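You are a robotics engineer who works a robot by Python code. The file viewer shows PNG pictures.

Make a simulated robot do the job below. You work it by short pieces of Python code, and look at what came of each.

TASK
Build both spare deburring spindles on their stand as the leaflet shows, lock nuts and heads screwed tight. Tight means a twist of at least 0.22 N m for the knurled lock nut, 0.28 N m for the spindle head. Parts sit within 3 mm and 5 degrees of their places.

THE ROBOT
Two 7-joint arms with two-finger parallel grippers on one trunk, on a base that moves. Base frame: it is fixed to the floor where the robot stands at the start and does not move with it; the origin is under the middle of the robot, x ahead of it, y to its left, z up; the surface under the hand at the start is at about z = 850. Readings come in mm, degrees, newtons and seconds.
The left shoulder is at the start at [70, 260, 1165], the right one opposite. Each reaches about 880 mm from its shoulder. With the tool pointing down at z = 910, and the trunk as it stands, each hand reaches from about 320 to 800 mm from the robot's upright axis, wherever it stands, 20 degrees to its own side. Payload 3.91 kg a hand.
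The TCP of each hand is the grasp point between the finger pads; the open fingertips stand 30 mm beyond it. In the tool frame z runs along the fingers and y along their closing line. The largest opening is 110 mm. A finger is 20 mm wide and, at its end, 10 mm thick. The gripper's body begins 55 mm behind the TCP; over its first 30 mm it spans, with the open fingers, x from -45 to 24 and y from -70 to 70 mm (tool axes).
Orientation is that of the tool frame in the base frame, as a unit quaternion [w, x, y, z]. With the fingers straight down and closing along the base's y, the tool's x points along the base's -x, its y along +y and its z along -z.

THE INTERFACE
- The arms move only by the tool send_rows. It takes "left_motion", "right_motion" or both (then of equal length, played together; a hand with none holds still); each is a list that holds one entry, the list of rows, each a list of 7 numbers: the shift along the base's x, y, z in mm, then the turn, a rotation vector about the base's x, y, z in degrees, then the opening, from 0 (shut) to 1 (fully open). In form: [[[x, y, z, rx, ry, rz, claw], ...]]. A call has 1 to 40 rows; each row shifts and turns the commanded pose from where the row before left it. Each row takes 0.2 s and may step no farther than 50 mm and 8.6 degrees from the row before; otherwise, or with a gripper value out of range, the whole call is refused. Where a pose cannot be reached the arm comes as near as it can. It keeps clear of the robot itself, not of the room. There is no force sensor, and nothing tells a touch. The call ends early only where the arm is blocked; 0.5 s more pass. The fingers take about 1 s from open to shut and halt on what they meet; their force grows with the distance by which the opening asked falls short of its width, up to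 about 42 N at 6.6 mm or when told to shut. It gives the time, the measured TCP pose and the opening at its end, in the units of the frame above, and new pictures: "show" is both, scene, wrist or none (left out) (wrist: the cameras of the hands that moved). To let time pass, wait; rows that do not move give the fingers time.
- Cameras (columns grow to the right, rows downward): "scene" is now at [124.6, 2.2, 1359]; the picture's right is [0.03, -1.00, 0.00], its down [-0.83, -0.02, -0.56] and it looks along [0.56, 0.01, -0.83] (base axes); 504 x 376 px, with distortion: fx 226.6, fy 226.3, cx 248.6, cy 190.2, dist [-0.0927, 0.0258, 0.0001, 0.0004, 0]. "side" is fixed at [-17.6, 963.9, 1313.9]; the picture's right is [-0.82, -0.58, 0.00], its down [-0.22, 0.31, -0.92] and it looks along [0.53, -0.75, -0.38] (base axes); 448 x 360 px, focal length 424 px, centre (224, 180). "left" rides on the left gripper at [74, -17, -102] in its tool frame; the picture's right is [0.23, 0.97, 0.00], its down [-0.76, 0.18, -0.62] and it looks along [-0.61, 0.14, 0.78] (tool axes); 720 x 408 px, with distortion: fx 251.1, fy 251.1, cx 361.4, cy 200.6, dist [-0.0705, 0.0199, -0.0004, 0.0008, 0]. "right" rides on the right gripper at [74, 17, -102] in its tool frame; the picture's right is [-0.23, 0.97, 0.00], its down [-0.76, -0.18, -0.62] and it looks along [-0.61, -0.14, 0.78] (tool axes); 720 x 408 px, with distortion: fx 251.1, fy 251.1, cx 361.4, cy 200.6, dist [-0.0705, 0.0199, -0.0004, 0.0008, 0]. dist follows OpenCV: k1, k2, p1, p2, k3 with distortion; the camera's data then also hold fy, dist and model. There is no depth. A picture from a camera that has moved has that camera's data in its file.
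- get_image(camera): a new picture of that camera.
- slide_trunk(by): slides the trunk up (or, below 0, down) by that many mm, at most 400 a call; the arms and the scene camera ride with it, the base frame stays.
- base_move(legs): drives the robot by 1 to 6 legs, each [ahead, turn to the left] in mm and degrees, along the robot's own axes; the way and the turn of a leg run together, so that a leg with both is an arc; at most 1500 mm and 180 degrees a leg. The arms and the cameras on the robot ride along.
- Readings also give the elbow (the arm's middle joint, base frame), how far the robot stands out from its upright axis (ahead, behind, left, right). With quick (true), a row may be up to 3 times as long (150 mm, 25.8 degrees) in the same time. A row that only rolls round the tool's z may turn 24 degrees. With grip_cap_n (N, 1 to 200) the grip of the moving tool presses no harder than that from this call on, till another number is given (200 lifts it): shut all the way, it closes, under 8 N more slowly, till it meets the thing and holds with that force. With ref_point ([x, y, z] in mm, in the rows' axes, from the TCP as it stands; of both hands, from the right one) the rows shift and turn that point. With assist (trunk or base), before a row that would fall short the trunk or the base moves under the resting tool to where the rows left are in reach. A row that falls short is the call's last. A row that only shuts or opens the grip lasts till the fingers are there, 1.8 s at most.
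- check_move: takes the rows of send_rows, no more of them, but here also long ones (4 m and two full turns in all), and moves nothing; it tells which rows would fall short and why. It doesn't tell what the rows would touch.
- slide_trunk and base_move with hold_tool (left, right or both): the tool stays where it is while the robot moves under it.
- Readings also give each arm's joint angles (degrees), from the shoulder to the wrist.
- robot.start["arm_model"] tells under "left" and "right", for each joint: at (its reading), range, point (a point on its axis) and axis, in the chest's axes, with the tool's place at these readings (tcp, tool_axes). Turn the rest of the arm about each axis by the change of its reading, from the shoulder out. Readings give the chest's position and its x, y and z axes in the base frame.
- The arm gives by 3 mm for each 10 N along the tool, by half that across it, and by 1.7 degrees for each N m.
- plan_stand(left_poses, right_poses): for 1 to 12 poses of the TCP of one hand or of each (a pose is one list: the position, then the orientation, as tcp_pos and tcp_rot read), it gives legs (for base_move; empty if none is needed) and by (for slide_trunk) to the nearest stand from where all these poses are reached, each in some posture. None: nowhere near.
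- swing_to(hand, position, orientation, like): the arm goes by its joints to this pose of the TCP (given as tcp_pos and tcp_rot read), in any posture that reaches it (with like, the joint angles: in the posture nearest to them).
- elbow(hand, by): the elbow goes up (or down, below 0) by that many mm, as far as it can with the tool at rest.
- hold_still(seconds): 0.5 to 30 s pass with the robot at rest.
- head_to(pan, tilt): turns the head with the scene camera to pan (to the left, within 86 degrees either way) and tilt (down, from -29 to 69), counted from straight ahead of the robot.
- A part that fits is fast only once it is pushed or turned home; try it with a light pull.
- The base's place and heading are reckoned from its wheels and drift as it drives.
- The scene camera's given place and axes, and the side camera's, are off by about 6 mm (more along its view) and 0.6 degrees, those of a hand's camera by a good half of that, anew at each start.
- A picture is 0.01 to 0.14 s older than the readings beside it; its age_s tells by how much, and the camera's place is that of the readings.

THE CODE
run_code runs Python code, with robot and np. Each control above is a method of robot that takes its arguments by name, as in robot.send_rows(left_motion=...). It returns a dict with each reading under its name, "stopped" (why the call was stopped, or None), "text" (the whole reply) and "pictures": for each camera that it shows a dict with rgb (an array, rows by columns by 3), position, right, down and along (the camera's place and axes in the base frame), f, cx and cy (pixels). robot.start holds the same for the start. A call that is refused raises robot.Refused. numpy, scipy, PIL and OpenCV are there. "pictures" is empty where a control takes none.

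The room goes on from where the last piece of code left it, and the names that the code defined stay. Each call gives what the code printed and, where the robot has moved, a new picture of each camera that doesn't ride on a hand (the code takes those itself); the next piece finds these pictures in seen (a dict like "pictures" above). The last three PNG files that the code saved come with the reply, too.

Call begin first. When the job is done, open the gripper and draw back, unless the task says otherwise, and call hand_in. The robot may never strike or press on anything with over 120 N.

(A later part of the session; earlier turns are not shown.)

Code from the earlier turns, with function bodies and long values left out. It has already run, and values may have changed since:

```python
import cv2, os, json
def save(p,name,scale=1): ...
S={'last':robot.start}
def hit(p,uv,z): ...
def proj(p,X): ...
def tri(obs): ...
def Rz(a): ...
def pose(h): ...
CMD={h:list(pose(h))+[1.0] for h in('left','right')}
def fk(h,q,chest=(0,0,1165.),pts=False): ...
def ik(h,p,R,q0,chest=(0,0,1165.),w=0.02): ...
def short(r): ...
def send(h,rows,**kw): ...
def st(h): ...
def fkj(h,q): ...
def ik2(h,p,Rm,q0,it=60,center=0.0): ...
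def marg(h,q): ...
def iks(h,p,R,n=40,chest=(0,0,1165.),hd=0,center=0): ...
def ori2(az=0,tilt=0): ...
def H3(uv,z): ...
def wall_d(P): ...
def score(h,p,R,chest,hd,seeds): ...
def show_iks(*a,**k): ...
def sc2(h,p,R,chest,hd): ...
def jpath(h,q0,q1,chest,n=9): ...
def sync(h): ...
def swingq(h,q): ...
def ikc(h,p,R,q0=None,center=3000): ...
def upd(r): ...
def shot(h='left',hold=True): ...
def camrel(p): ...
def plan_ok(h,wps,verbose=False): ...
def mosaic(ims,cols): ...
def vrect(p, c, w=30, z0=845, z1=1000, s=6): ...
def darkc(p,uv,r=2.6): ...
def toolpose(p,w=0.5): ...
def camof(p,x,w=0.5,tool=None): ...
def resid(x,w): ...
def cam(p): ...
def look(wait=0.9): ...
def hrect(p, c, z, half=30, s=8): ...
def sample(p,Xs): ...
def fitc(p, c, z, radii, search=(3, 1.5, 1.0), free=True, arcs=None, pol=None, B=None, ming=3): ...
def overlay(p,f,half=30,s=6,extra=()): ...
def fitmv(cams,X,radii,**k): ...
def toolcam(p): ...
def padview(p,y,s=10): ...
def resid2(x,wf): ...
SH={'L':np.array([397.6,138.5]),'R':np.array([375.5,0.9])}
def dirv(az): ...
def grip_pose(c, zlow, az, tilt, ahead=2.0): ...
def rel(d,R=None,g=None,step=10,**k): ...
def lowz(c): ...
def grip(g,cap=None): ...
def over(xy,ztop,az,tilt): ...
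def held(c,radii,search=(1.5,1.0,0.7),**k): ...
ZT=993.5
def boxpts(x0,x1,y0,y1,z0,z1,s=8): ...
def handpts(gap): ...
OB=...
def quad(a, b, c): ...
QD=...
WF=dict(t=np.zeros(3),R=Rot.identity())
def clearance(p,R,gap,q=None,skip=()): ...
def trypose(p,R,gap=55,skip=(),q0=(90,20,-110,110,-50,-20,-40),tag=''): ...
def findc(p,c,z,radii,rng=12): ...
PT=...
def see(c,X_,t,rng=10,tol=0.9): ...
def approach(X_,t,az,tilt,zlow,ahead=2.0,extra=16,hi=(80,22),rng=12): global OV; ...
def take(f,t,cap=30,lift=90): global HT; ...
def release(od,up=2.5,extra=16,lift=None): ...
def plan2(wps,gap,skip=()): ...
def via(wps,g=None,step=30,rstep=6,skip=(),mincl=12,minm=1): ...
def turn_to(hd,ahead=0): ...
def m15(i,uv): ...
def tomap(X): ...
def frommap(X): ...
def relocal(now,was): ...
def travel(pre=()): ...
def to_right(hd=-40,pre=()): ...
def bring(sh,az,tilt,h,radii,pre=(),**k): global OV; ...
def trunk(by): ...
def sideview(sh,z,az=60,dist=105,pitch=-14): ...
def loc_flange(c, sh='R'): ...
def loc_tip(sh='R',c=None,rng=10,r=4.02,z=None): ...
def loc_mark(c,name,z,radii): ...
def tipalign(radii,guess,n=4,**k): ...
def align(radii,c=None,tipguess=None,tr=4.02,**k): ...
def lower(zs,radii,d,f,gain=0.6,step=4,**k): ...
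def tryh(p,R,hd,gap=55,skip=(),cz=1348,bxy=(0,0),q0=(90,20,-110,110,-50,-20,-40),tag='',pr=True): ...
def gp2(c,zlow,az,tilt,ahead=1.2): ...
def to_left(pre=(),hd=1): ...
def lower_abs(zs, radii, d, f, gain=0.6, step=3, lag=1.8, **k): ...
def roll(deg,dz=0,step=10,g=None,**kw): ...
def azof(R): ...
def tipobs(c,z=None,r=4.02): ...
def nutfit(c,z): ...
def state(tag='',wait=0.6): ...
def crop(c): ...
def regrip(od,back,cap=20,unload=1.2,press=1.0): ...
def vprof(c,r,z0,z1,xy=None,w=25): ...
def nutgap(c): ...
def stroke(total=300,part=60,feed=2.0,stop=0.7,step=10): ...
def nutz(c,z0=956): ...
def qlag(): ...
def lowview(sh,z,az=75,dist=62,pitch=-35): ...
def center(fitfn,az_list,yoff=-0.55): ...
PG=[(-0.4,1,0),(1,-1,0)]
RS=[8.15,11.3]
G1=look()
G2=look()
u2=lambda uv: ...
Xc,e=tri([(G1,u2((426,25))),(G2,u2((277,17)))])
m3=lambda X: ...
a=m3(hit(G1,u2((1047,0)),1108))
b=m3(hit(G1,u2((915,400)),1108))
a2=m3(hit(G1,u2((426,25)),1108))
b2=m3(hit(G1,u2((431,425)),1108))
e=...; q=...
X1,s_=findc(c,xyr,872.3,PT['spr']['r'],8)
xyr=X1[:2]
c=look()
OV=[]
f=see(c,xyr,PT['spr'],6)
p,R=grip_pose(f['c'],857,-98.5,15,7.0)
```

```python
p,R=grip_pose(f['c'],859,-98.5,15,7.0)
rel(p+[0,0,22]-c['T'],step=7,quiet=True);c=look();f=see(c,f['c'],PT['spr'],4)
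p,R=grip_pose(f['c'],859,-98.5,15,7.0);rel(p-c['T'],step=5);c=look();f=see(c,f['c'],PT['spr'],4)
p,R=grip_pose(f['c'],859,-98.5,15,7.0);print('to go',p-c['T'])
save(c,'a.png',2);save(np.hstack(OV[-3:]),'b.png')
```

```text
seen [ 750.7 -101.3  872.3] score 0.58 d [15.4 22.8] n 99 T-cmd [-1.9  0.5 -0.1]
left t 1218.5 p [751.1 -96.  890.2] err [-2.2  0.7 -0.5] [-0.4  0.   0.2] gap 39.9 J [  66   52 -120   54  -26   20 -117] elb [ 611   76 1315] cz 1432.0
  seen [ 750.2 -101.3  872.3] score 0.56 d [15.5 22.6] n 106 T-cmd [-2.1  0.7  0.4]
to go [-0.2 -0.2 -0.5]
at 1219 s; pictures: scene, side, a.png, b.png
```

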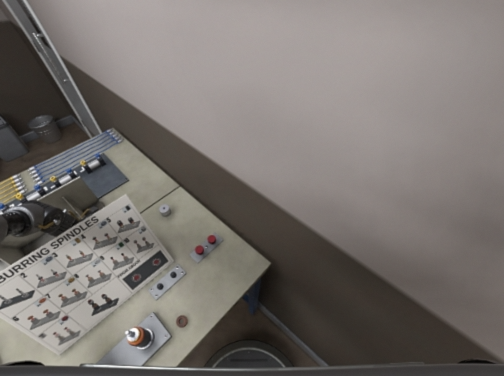

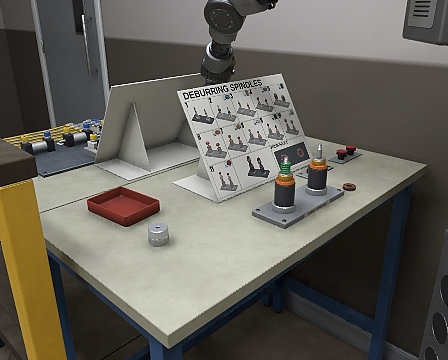

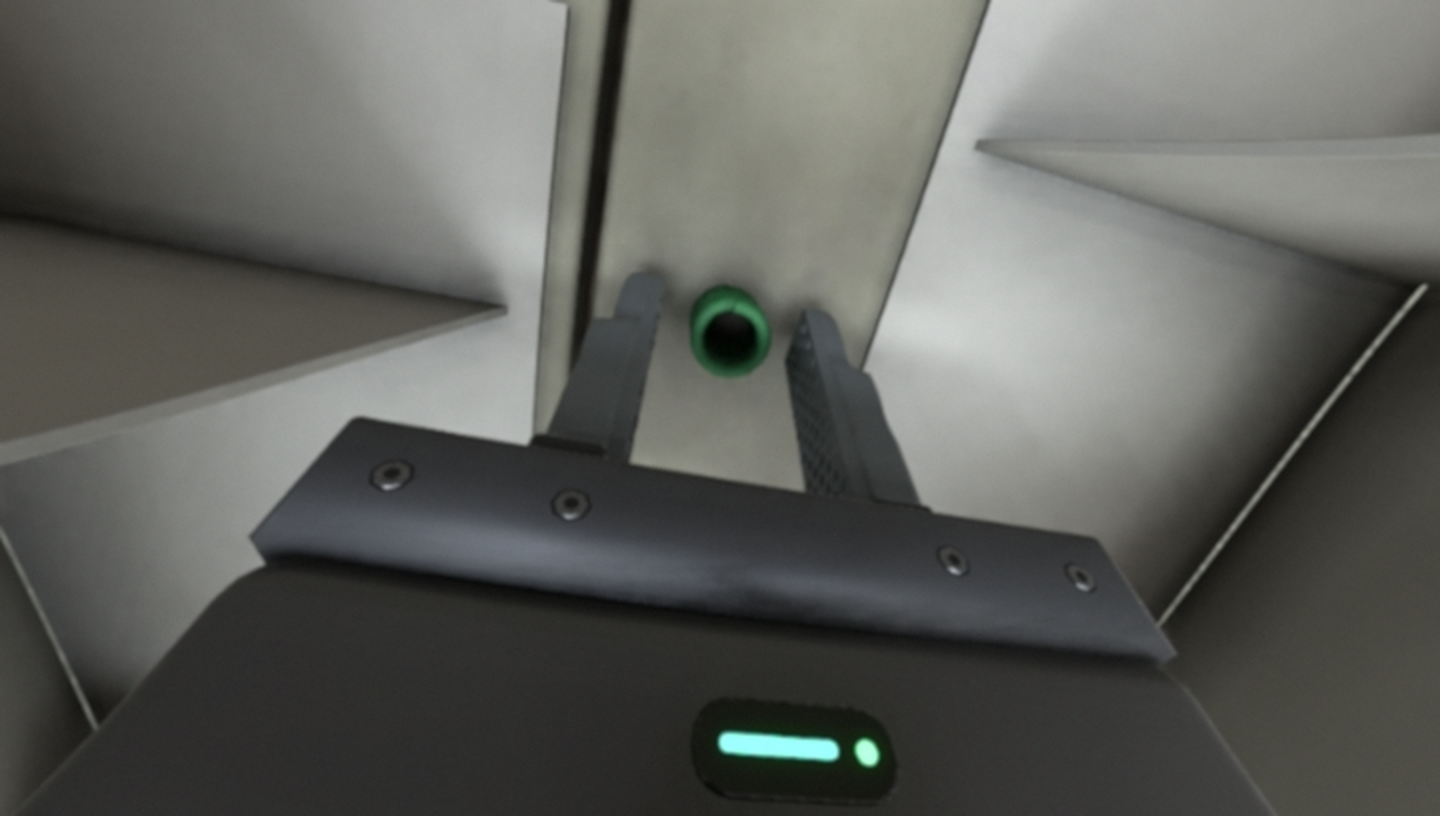

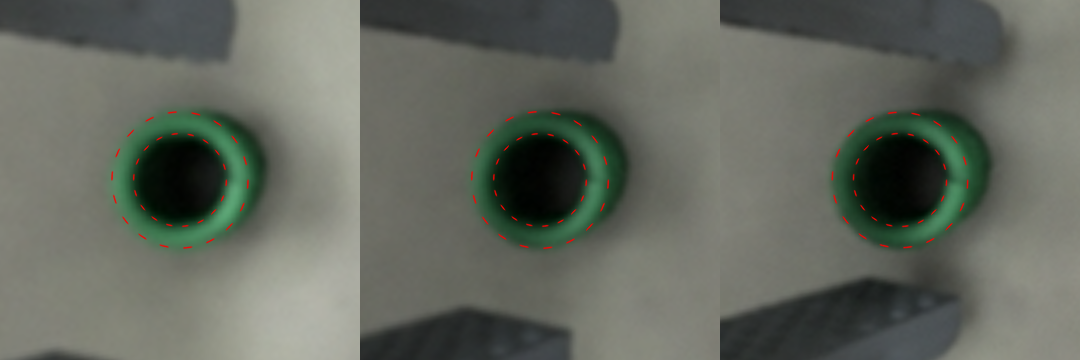

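```python
f,c=take(f,PT['spr'],cap=15,lift=60);del OB['sprB']
p0=CMD['left'][0].copy()
via([(np.array([p0[0],p0[1],1190.]),CMD['left'][1])],step=15)
c=look();f2=held(c,RS,pol=PG);print(c['R'].inv().apply(f2['c']-c['T']),f2['n'],c['gap']);save(c,'a.png',2)
```

```text
gap 28.4
gap 22.8
in tool [-0.2 -0.6 18.9] [15.3 22.6] 87
in tool [ 0.2 -0.7 19.1] [16.4 22.4] 55 22.8
!! part moved in hand
path 10.7 (20, 'leaf2')
left t 1228.8 p [ 751.7  -95.8 1190.1] err [-1.6  0.9  0.1] [-0.2 -0.1  0.3] gap 22.8 J [ 112   68 -121   84  -67   16 -117] elb [ 622  167 1479] cz 1432.0
[ 0.4 -0.6 19.1] 65 22.8
at 1230 s; pictures: scene, side, b.png, a.png
```

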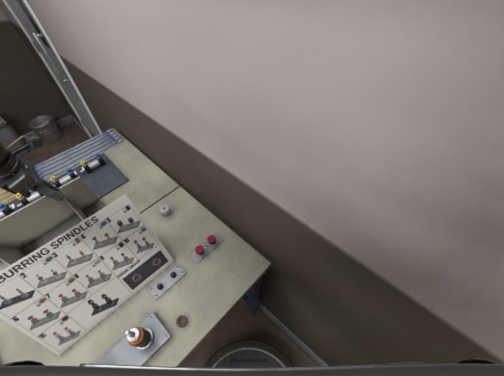

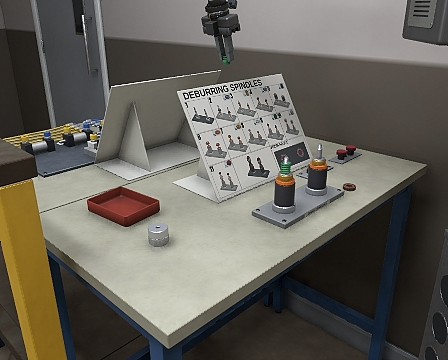

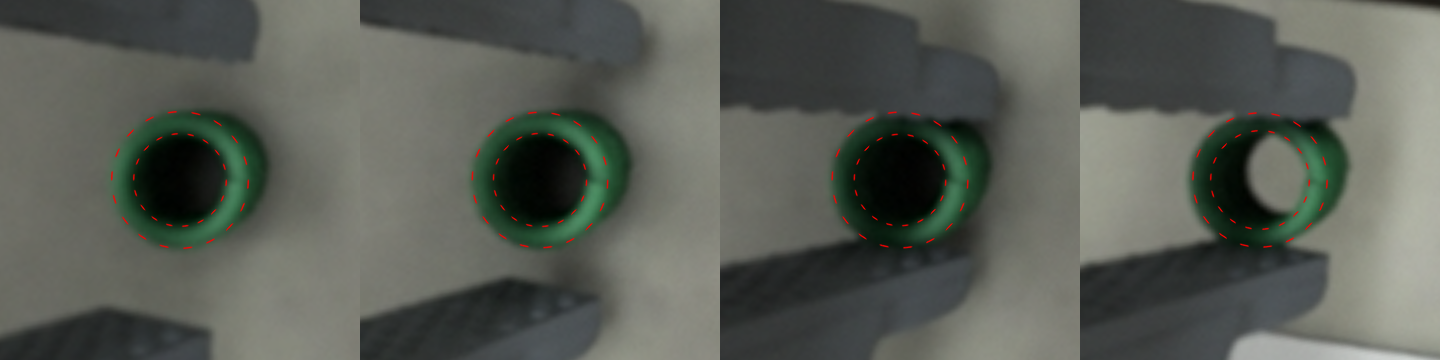

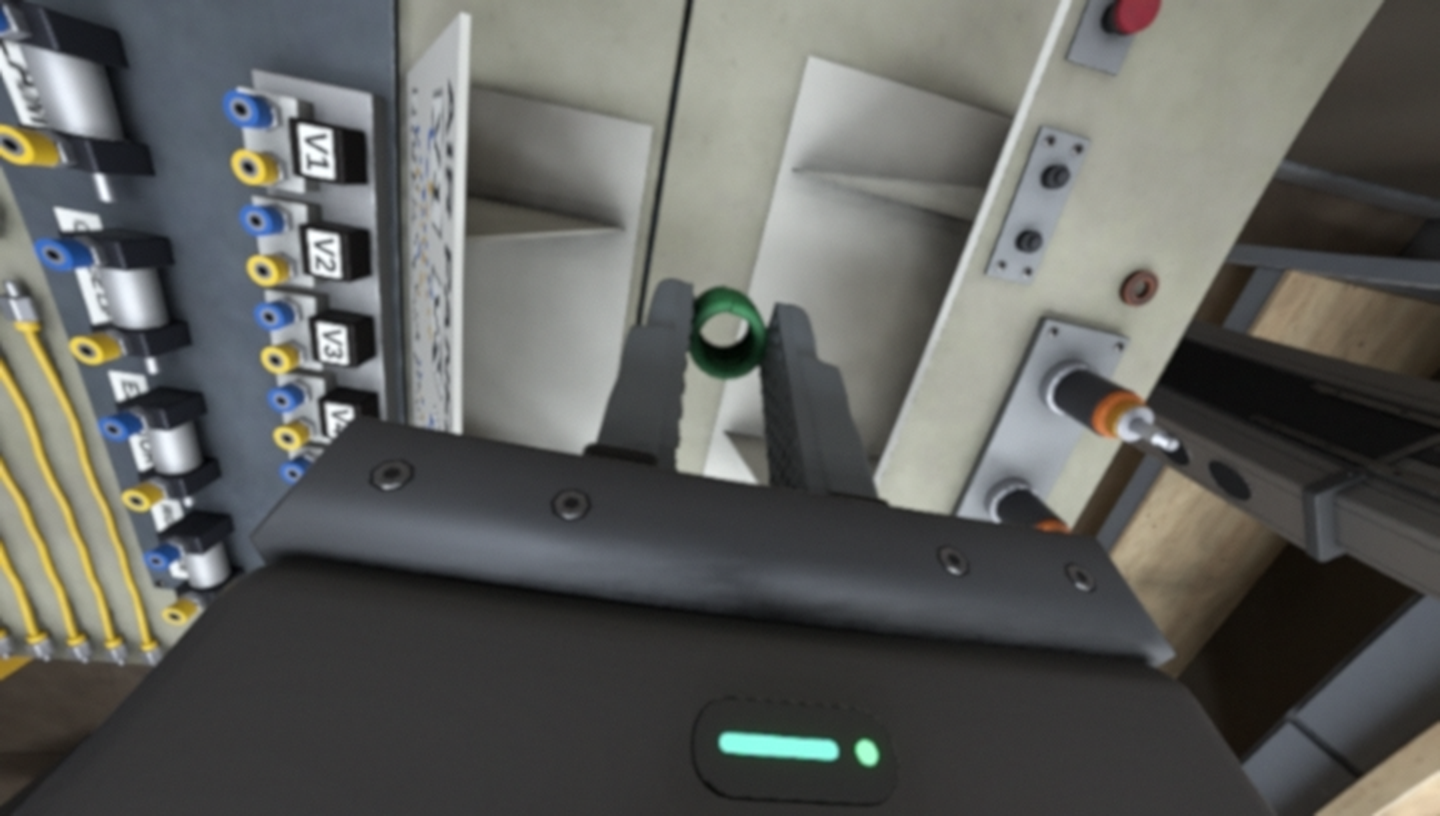

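```python
via([(np.array([600,-120,1190.]),ori2(-103,20)),(np.array([461,-200,1180.]),ori2(-110,22))])
turn_to(1.5);CMD['left'][0]=pose('left')[0].copy();WF['R']=Rz(-0.4);WF['t']=np.zeros(3)
via([(np.array([400,120,1180.]),ori2(-65,20))])
trunk(-80)
c=look();save(c,'a.png',2)
```

```text
path 10.2 (50, 'leaf')
left t 1232.7 p [ 460.2 -199.1 1180.9] err [-0.8  0.9  0.9] [-0.3 -0.5  0.3] gap 22.8 J [ 106   55 -114  134  -56   -9  -70] elb [ 626   75 1486] cz 1432.1
base [  1.5   0.  -54.5] -> [2.5 0.5 0.3] None [] [481.0, 284.0, 628.0, 324.0]
left t 1237.2 p [ 428.5  258.6 1180.2] err [-2.3 -2.1  0.2] [ 0.2 -0.5  0.2] gap 22.8 J [ 105   55 -113  134  -56  -10  -70] elb [ 304  554 1485] cz 1432.1
path 7.3 (154, 'shL')
left t 1239.2 p [ 399.5  120.  1182.7] err [-0.5 -0.   2.7] [ 0.1 -0.4  0. ] gap 22.8 J [ 104   29 -109  137  -57  -13  -52] elb [ 407  420 1505] cz 1431.3
None [] [1.5, 0.2, 1352.3]
left t 1241.4 p [ 398.9  121.8 1102.9] err [0. 0. 0.] [ 0.1 -0.4  0. ] gap 22.8 J [ 104   29 -110  137  -57  -14  -52] elb [ 403  420 1428] cz 1352.3
at 1242 s; pictures: scene, side, a.png
```

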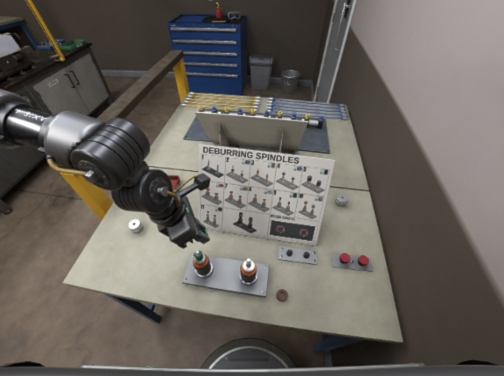

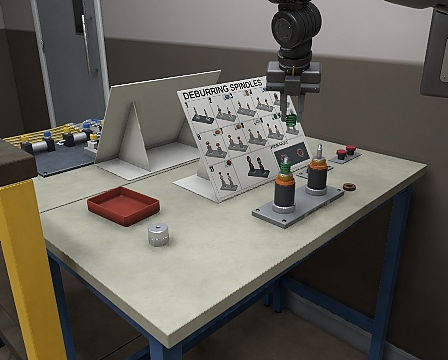

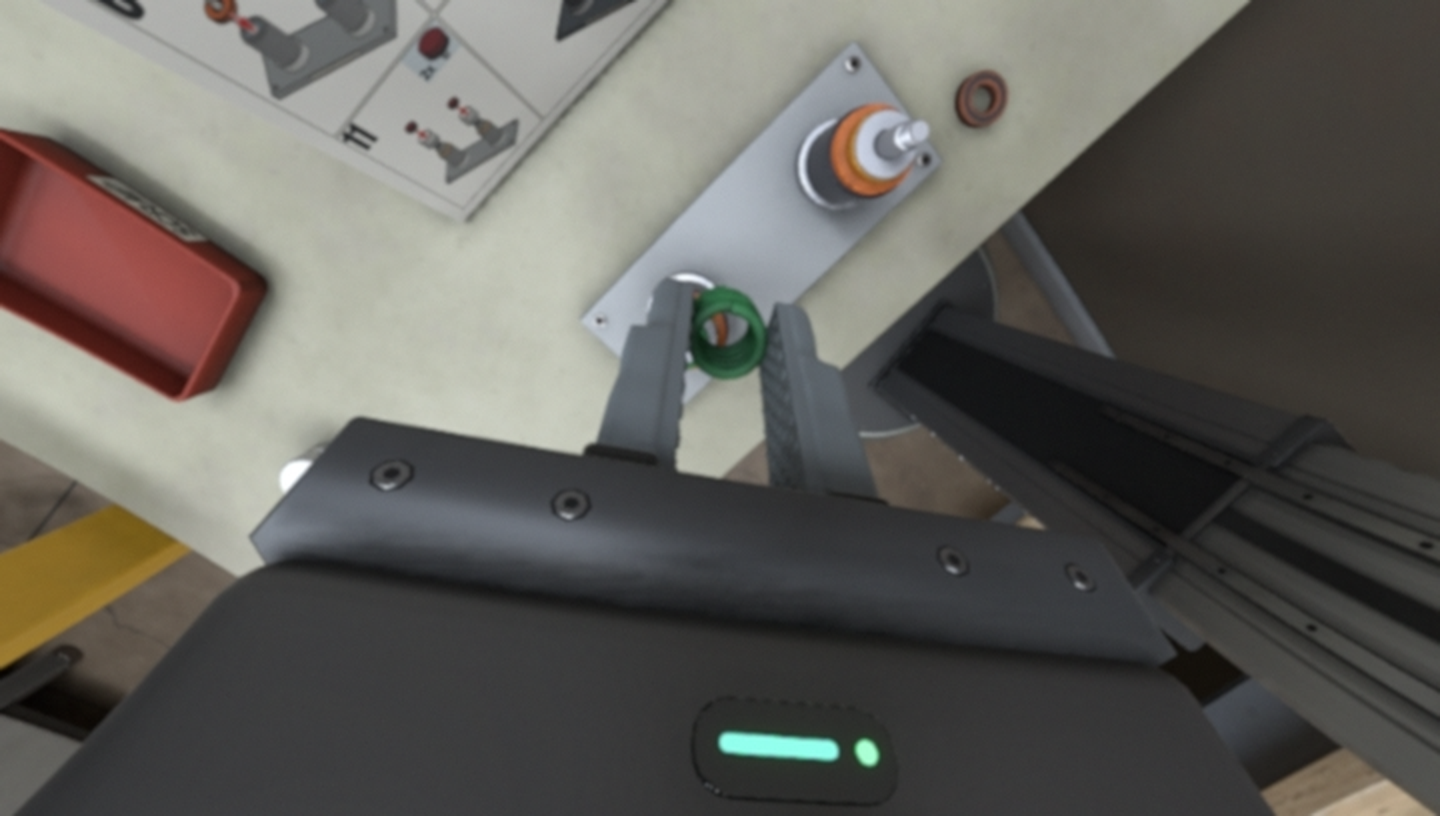

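```python
HT=np.array([0.1,-0.6,19.0])
xy=frommap(SH['R']);p,R=over(xy-dirv(-65)[:2]*28,ZT+45,-65,15)
via([(p+[0,0,25],R),(p,R)])
OV=[];c=look();ft=loc_tip('R',c,rng=8)
fh=held(c,RS,pol=PG);print(c['R'].inv().apply(fh['c']-c['T']),fh['r'],fh['n']);OV.append(overlay(c,fh))
tgt=np.r_[ft['c'][:2],ZT+30]-(c['T']+c['R'].apply(HT));rel(tgt,step=10)
c=look();d,f,c=align(RS,c=c,tipguess=ft['c'],pol=PG)
save(np.hstack(OV),'b.png');save(c,'a.png',2)
```

```text
path 7.5 (38, 'shR')
left t 1244.5 p [ 362.7   33.1 1058.5] err [ 1.7 -0.1  1.7] [ 0.3 -0.6  0. ] gap 22.8 J [ 101    6 -111  132  -60  -18  -35] elb [ 441  275 1407] cz 1349.8
tip [374.6   4.  993.5] 0.73 62
frame -0.47 deg [0.9 0.  0. ]
[-0.1 -1.1 18.9] [ 8.9 11.5] 70
left t 1247.3 p [ 372.7    9.3 1040.8] err [ 0.3 -0.4  1.2] [ 0.3 -0.6  0. ] gap 22.8 J [  98    4 -112  125  -60  -18  -38] elb [ 447  259 1390] cz 1351.1
part [ 375.5    5.6 1022.7] 79 intool [ 0.  -0.9 19. ] tip [373.7   4. ] 38 d [-1.82, -1.66] T-cmd [ 0.  -0.   1.5] gap 22.8
at 1248 s; pictures: scene, side, b.png, a.png
```

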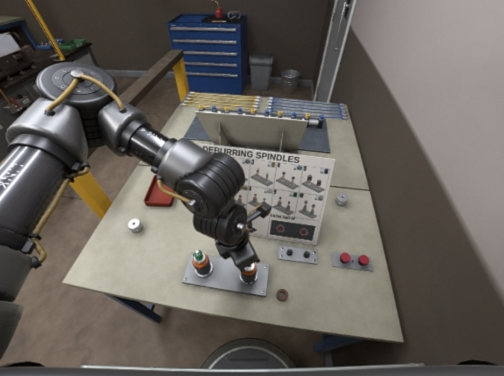

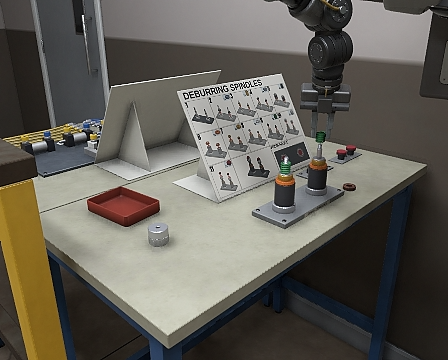

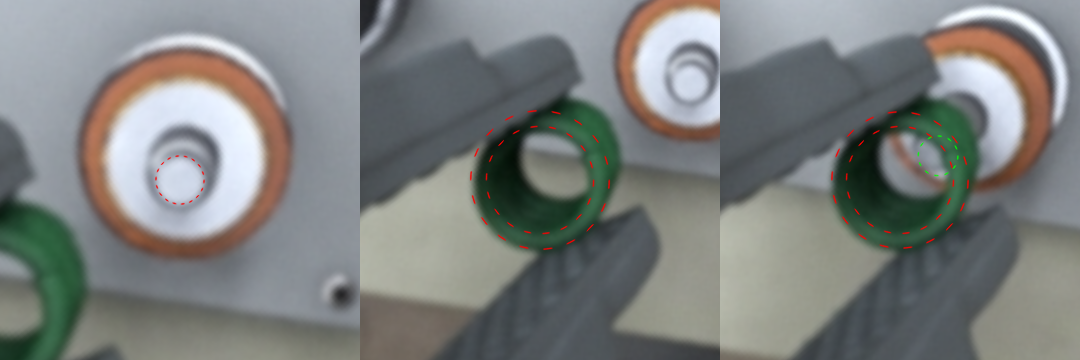

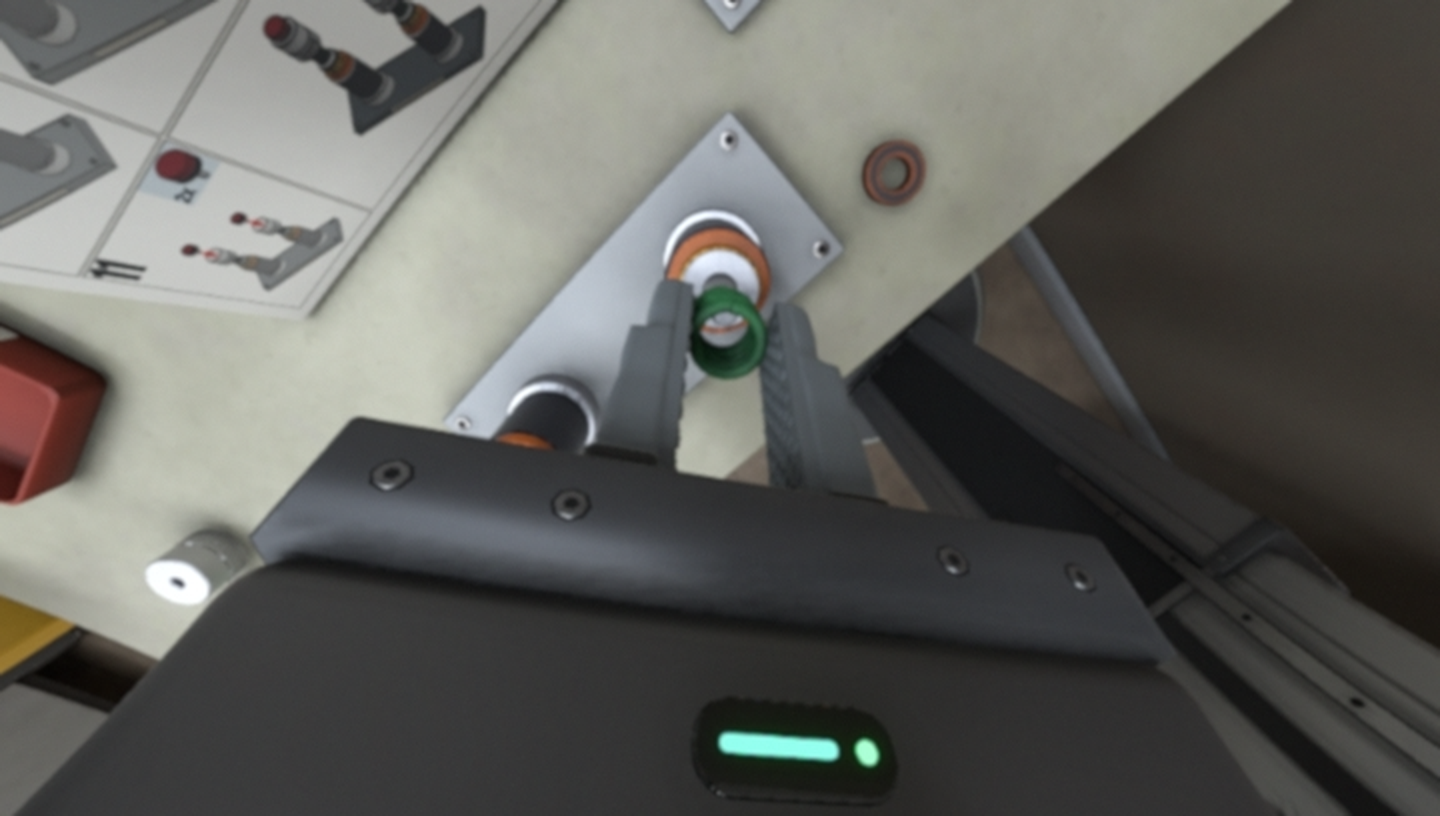

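```python
def chk2(tip):
    c=look();Xp=c['T']+c['R'].apply(HT)
    fw=fitc(c,tip,957.5,[15.7],search=(2,1.2,0.8),free=False,pol=[(0,0,-1)])
    d,f,c=align(RS,c=c,tipguess=fw['c'],pol=PG)
    print('   model part',Xp,'washer',fw['c'][:2],fw['n'],'dw',fw['c'][:2]-Xp[:2]);OV.append(overlay(c,fw))
    return d,f,c,fw
OV=[]
rel([-1.3,-1.5,-4],quiet=True);d,f,c,fw=chk2(ft['c'])
save(np.hstack(OV),'b.png')
```

```text
part [ 373.9    3.2 1018.6] 76 intool [-0.2 -1.2 18.9] tip [375.7   4.1] 39 d [1.86, 0.93] T-cmd [-0.5 -1.3  1.4] gap 22.8
   model part [ 373.5    2.7 1018.6] washer [375.4   3.6] 51 dw [2.  0.9]
at 1250 s; pictures: scene, side, b.png
```

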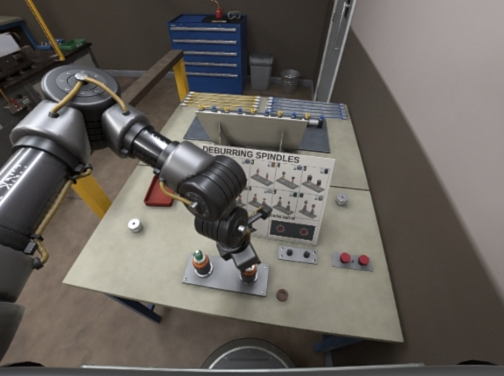

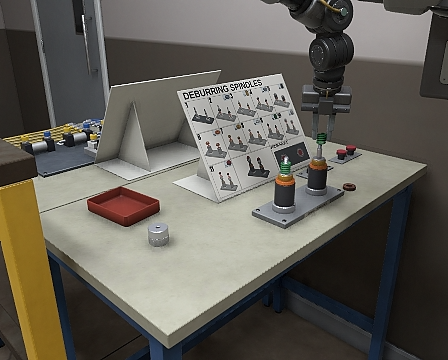

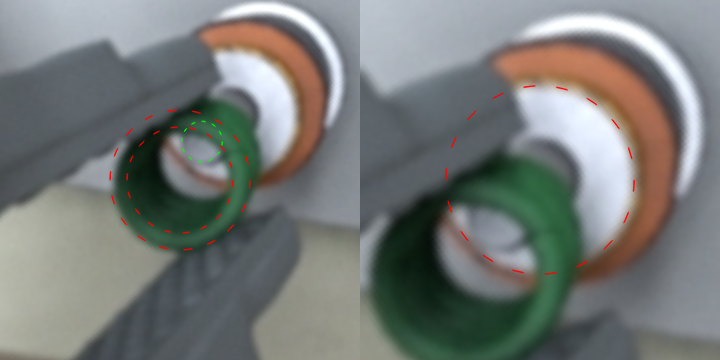

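```python
OV=[]
for dz in(-7,-6):
    dd=0.5*((fw['c'][:2]-(c['T']+c['R'].apply(HT))[:2])+d)/2
    rel([*np.clip(dd,-1.2,1.2),dz],step=3,quiet=True);d,f,c,fw=chk2(ft['c'])
save(mosaic(OV,4),'b.png')
```

```text
part [ 375.5    4.  1012.1] 71 intool [-0.1 -1.  18.9] tip [375.2   4.2] 56 d [-0.27, 0.19] T-cmd [ 0.3 -0.8  1.8] gap 22.8
   model part [ 375.2    3.6 1012.1] washer [375.9   4. ] 40 dw [0.7 0.4]
part [ 375.     4.1 1007.3] 78 intool [-0.1 -0.9 18.9] tip [374.9   4.2] 56 d [-0.08, 0.15] T-cmd [-0.2 -0.8  3.1] gap 22.8
   model part [ 374.8    3.7 1007.3] washer [375.   4.] 46 dw [0.1 0.2]
at 1253 s; pictures: scene, side, b.png
```

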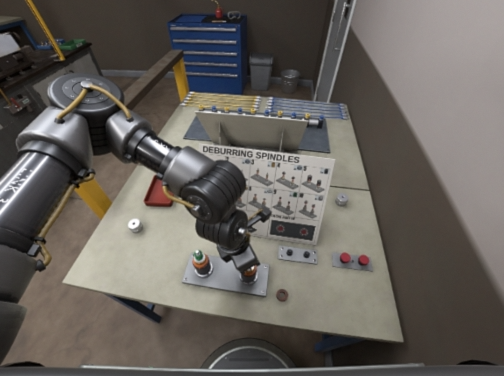

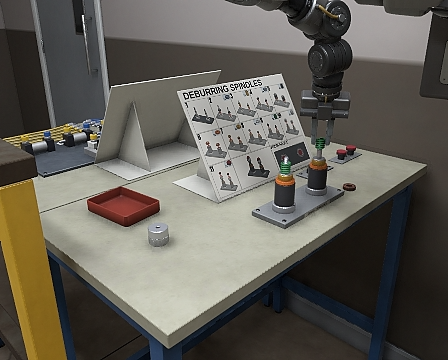

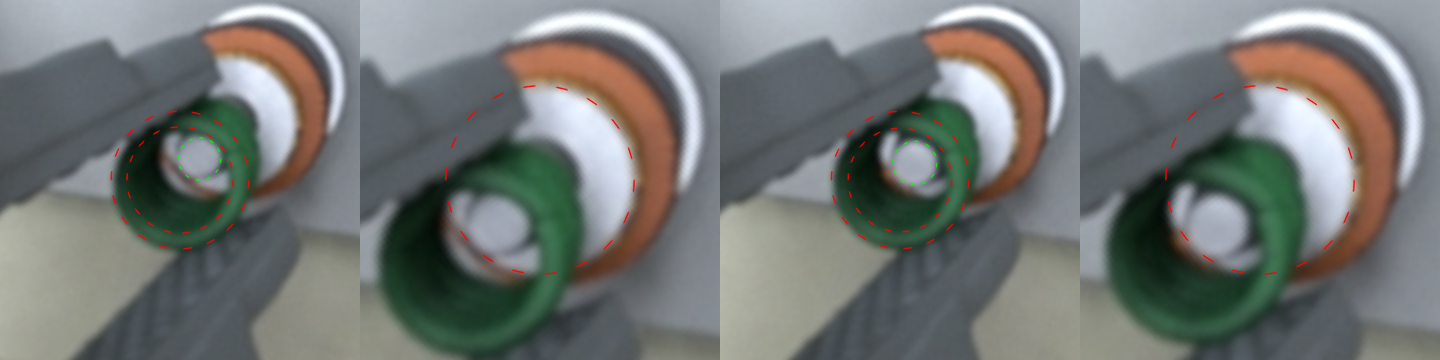

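```python
OV=[]
d,f,c=lower_abs([1001,994,987,982],RS,d,f,lag=2.5,pol=PG)
save(mosaic(OV,4),'b.png')
```

```text
part [ 374.9    3.1 1000.1] 81 intool [-0.3 -0.9 18.9] tip [375.3   3. ] 55 d [0.45, -0.1] T-cmd [-0.2 -2.   2.2] gap 22.8
part [374.2   4.7 993. ] 76 intool [-0.5 -0.6 18.8] tip [374.    4.6] 54 d [-0.24, -0.14] T-cmd [-0.7 -0.4  2.1] gap 22.8
part [374.7   3.6 986. ] 78 intool [-0.2 -1.  18.9] tip [374.3   3.8] 55 d [-0.38, 0.19] T-cmd [-0.7 -1.3  2. ] gap 22.8
part [375.7   4.4 980.9] 57 intool [-0.2 -1.1 18.9] tip [375.3   4.5] 66 d [-0.41, 0.08] T-cmd [ 0.5 -0.8  2. ] gap 22.8
!! poor fit or gap change
at 1260 s; pictures: scene, side, b.png
```

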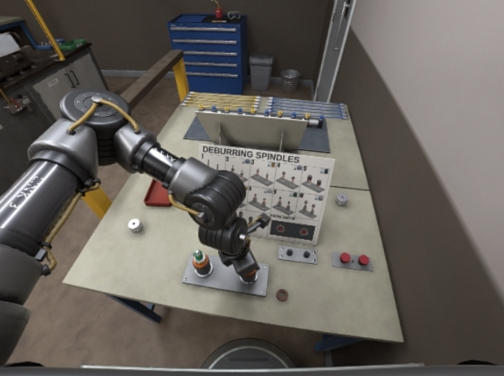

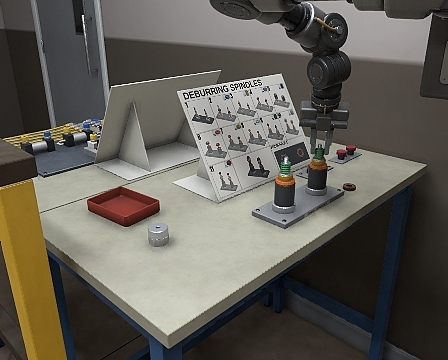

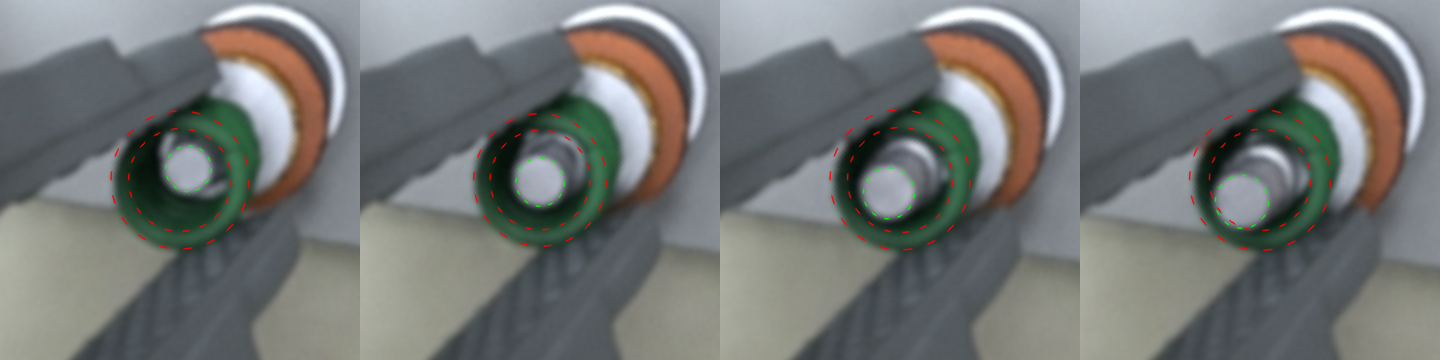

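```python
grip(40/110);rel([0,0,25],step=8,quiet=True);rel([0,0,1085-CMD['left'][0][2]],step=25)
OB['sgR']=[*SH['R'],12,982]
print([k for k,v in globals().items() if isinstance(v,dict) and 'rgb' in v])
import glob;print(glob.glob('*.png'))
a_,u_,v_=QD['leaf']
def leafrect(c,s0,s1,t0,t1,sc=4):
    W=np.linalg.norm(u_);Hh=np.linalg.norm(v_)
    ss,tt=np.meshgrid(np.arange(s0*W,s1*W,1/sc)/W,np.arange(t1*Hh,t0*Hh,-1/sc)/Hh)
    Xm=a_+ss[...,None]*u_+tt[...,None]*v_
    Xr=WF['R'].inv().apply(Xm.reshape(-1,3)-WF['t'])
    uv=proj(c,Xr).reshape(*ss.shape,2).astype(np.float32)
    return cv2.remap(c['rgb'],uv[...,0],uv[...,1],cv2.INTER_CUBIC)
for pp,az,tl in(([450,-150,1020],-10,70),([430,-120,1040],-20,70),([450,-150,1030],-30,65)):
    trypose(np.array(pp,float),ori2(az,tl),40)
```

```text
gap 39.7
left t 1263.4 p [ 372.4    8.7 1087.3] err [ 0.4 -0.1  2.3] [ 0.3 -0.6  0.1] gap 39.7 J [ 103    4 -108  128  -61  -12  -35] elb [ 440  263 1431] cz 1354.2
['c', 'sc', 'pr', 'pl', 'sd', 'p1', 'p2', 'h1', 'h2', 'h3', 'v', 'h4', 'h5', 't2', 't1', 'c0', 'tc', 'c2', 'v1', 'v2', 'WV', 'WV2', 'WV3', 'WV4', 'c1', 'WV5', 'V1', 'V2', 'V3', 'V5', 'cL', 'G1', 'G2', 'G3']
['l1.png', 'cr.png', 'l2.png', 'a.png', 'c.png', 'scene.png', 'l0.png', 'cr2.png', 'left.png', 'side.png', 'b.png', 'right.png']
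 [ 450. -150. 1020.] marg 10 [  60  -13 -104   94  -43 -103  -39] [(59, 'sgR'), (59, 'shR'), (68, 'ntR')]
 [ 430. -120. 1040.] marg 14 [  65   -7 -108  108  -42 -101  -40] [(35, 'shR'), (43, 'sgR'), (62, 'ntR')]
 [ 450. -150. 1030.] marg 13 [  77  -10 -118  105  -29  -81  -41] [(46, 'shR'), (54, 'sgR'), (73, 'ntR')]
at 1263 s; pictures: scene, side
```

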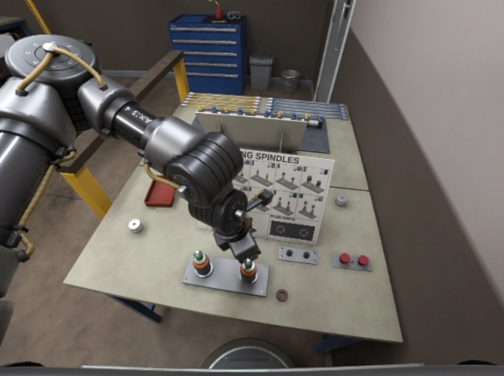

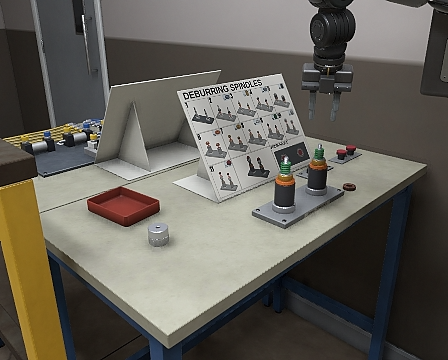

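View /tmp/l1.png

```text
The path /tmp/l1.png does not exist. Please provide a valid path.
```

```python
CMD['left'][0]=pose('left')[0].copy()
via([(np.array([440,-100,1090.]),ori2(-50,35)),(np.array([490,-160,1010.]),ori2(-30,55))],g=1.0)
c=look();save(c,'a.png',2);save(leafrect(c,0.55,1.0,0.28,0.65,6),'b.png')
```

```text
path 17.9 (35, 'leaf')
left t 1265.9 p [ 489.4 -161.3 1009.8] err [-0.6 -1.3 -0.2] [ 0.1 -0.2  0.7] gap 110.0 J [  81  -14 -116   94  -44  -63  -27] elb [ 425  146 1283] cz 1353.9
at 1267 s; pictures: scene, side, a.png, b.png
```

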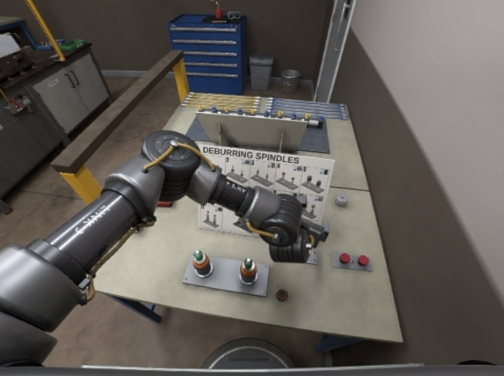

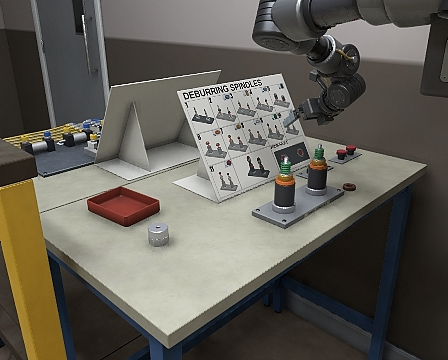

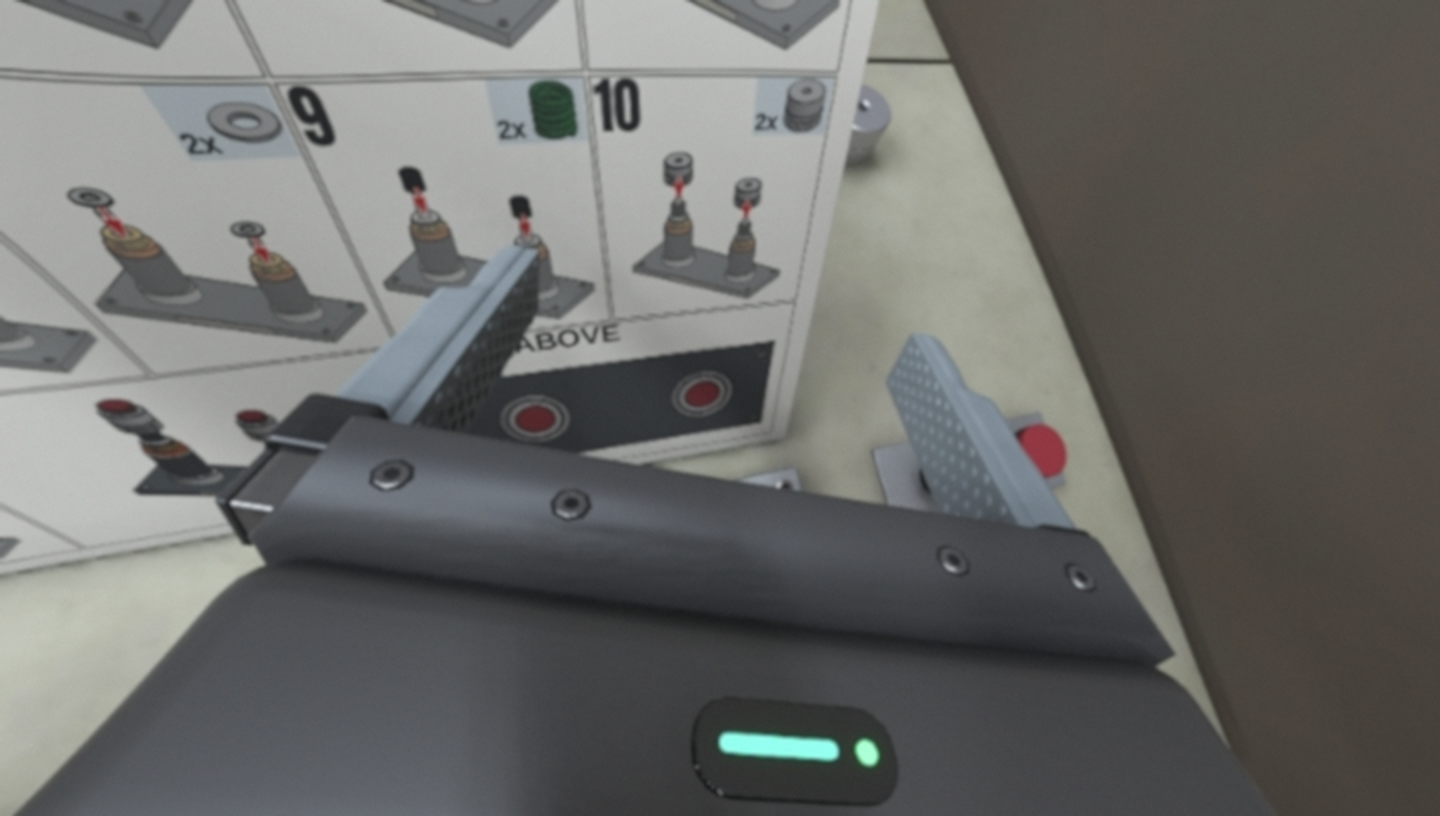

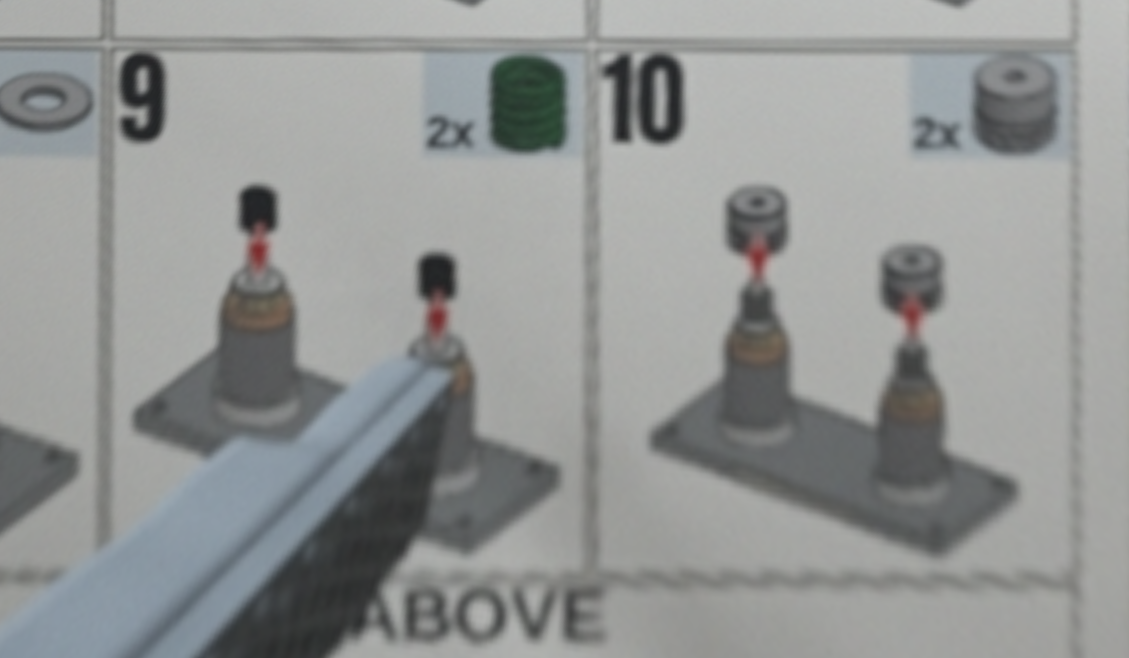

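```python
via([(np.array([440,-100,1090.]),ori2(-50,35)),(np.array([430,120,1090.]),ori2(0,0))],g=1.0)
pl_,Rl=lowview('L',985)
trypose(pl_,Rl,110)
via([(np.array([pl_[0],pl_[1],1090.]),ori2(75,-10)),(pl_+[0,0,60],Rl),(pl_,Rl)])
c=look();save(c,'a.png',2);LV=c
save(np.hstack([vrect(c,frommap(SH['L']),35,920,1010,8),vrect(c,frommap(SH['R']),35,920,1010,8)]),'b.png');print(c['position'])
```

```text
path 18.7 (54, 'leaf')
left t 1270.5 p [ 429.2  119.1 1089.4] err [-0.8 -0.9 -0.6] [ 0.3  0.1 -0.2] gap 110.0 J [ 105   16 -111  120  -69    5   12] elb [ 429  338 1438] cz 1350.8
 [412. 202. 985.] marg 31 [ 75  50 -99 113 -50   9  44] [(49, 'spL'), (50, 'ntL'), (54, 'sgL')]
path 16.2 (49, 'spL')
left t 1275.2 p [410.8 201.7 983. ] err [-0.8  0.1 -2. ] [ 0.3  0.1 -0.7] gap 110.0 J [  82   49 -110  113  -43   10   45] elb [ 334  527 1302] cz 1350.1
[ 425.4  319.4 1025.7]
at 1276 s; pictures: scene, side, a.png, b.png
```

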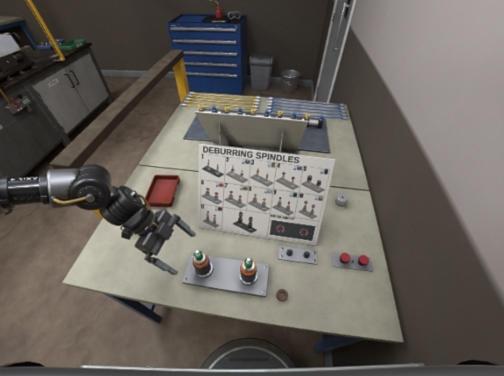

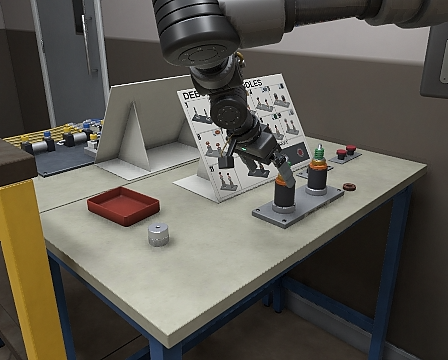

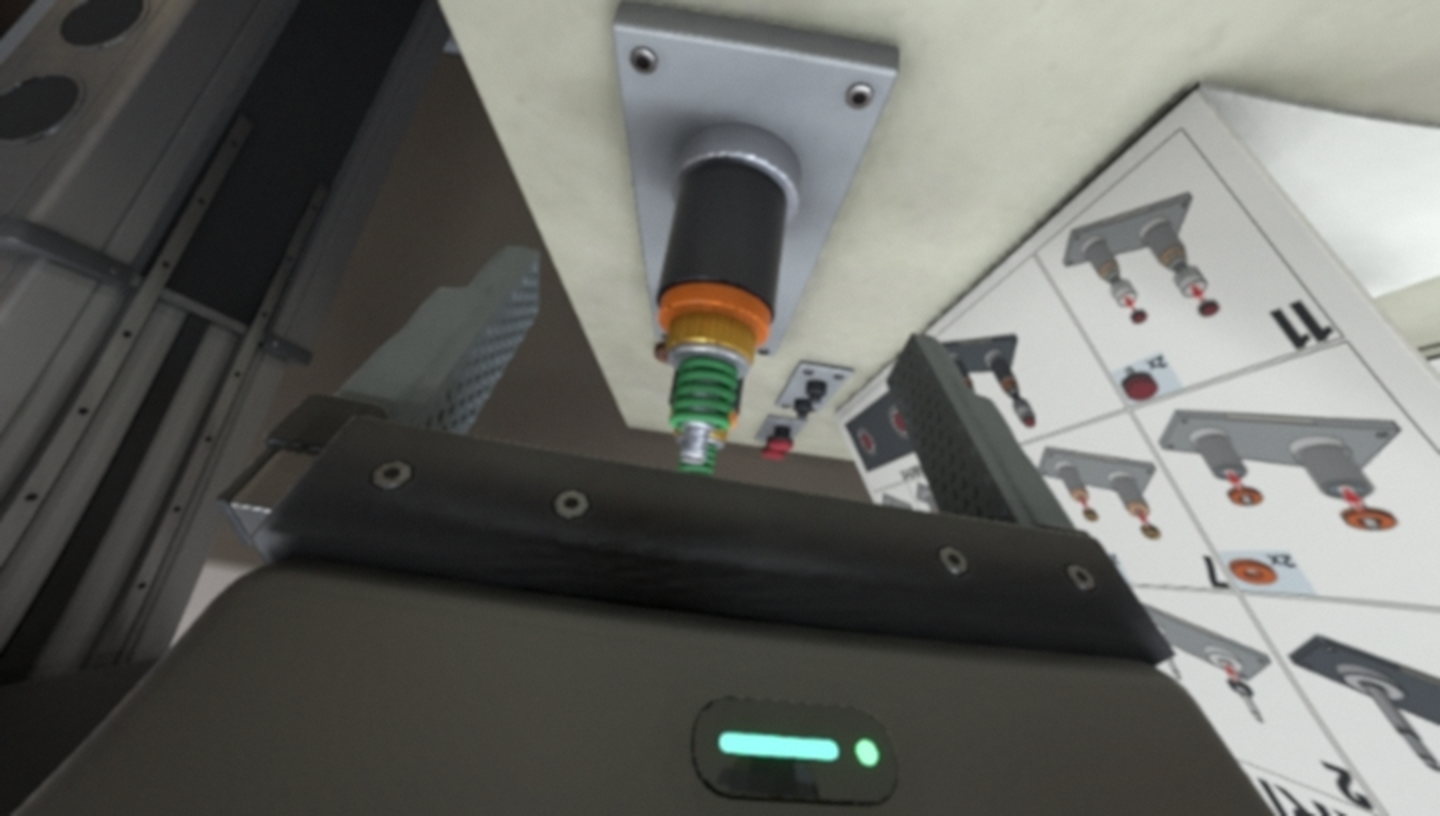

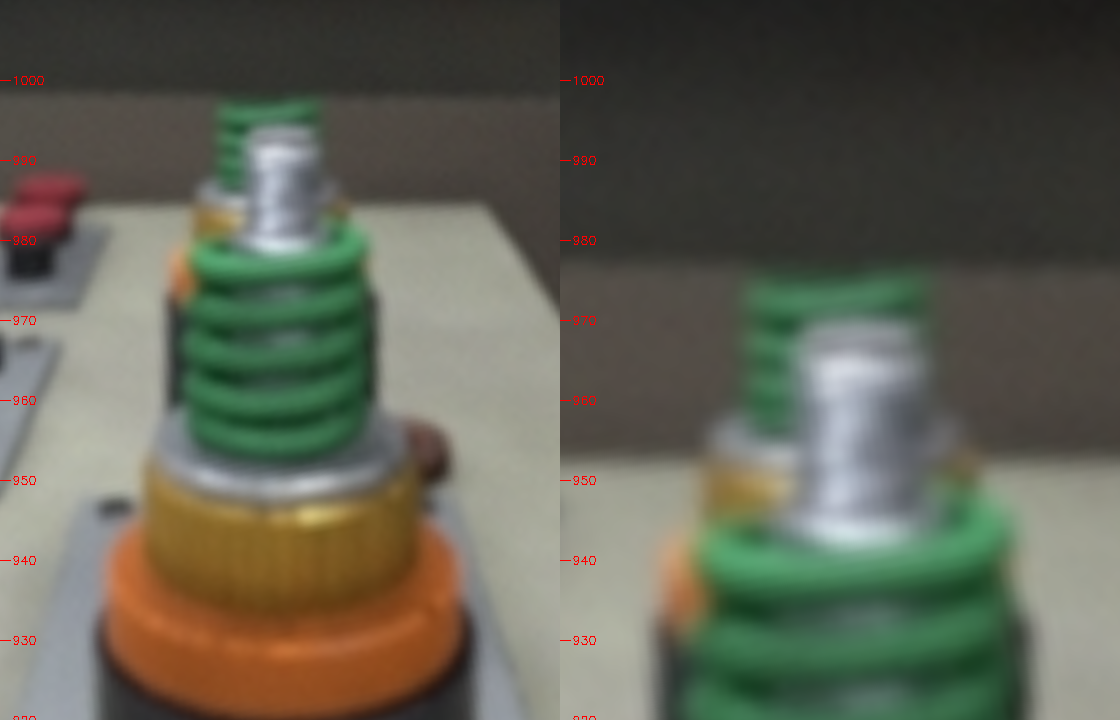

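```python
xy=frommap(OB['headA'])
via([(pl_+[0,20,70],Rl),(np.array([500,350,1040.]),ori2(30,0)),(np.array([xy[0],xy[1],990.]),ori2(0,0))],g=60/110)
PT['head']=dict(z=884.0,r=[4.9,20.55],od=42,pol=[1,-1])
f,c=approach(xy,PT['head'],0,0,856,extra=18,hi=(80,38),rng=10)
save(np.hstack(OV[-3:]),'a.png');save(c,'b.png',2)
```

```text
path 14.8 (57, 'sgL')
left t 1280.5 p [547.3 411.6 988.8] err [-0.8  0.1 -1.2] [ 0.3  0.  -0.3] gap 60.2 J [  97   43 -126   85  -59    7  -48] elb [ 363  500 1368] cz 1353.5
  seen [547.3 411.5 884. ] score 0.80 d [ 9.7 41. ] n 115 T-cmd [-0.7  0.3  0.1]
  seen [547.8 411.1 884. ] score 0.68 d [10.1 40.7] n 113 T-cmd [ 0.4 -0.7 -0.2]
  seen [547.5 412.2 884. ] score 0.47 d [10.3 40.6] n 94 T-cmd [-0.7  0.5 -1.2]
  to go [ 0.7 -0.   0.9]
at 1287 s; pictures: scene, side, a.png, b.png
```

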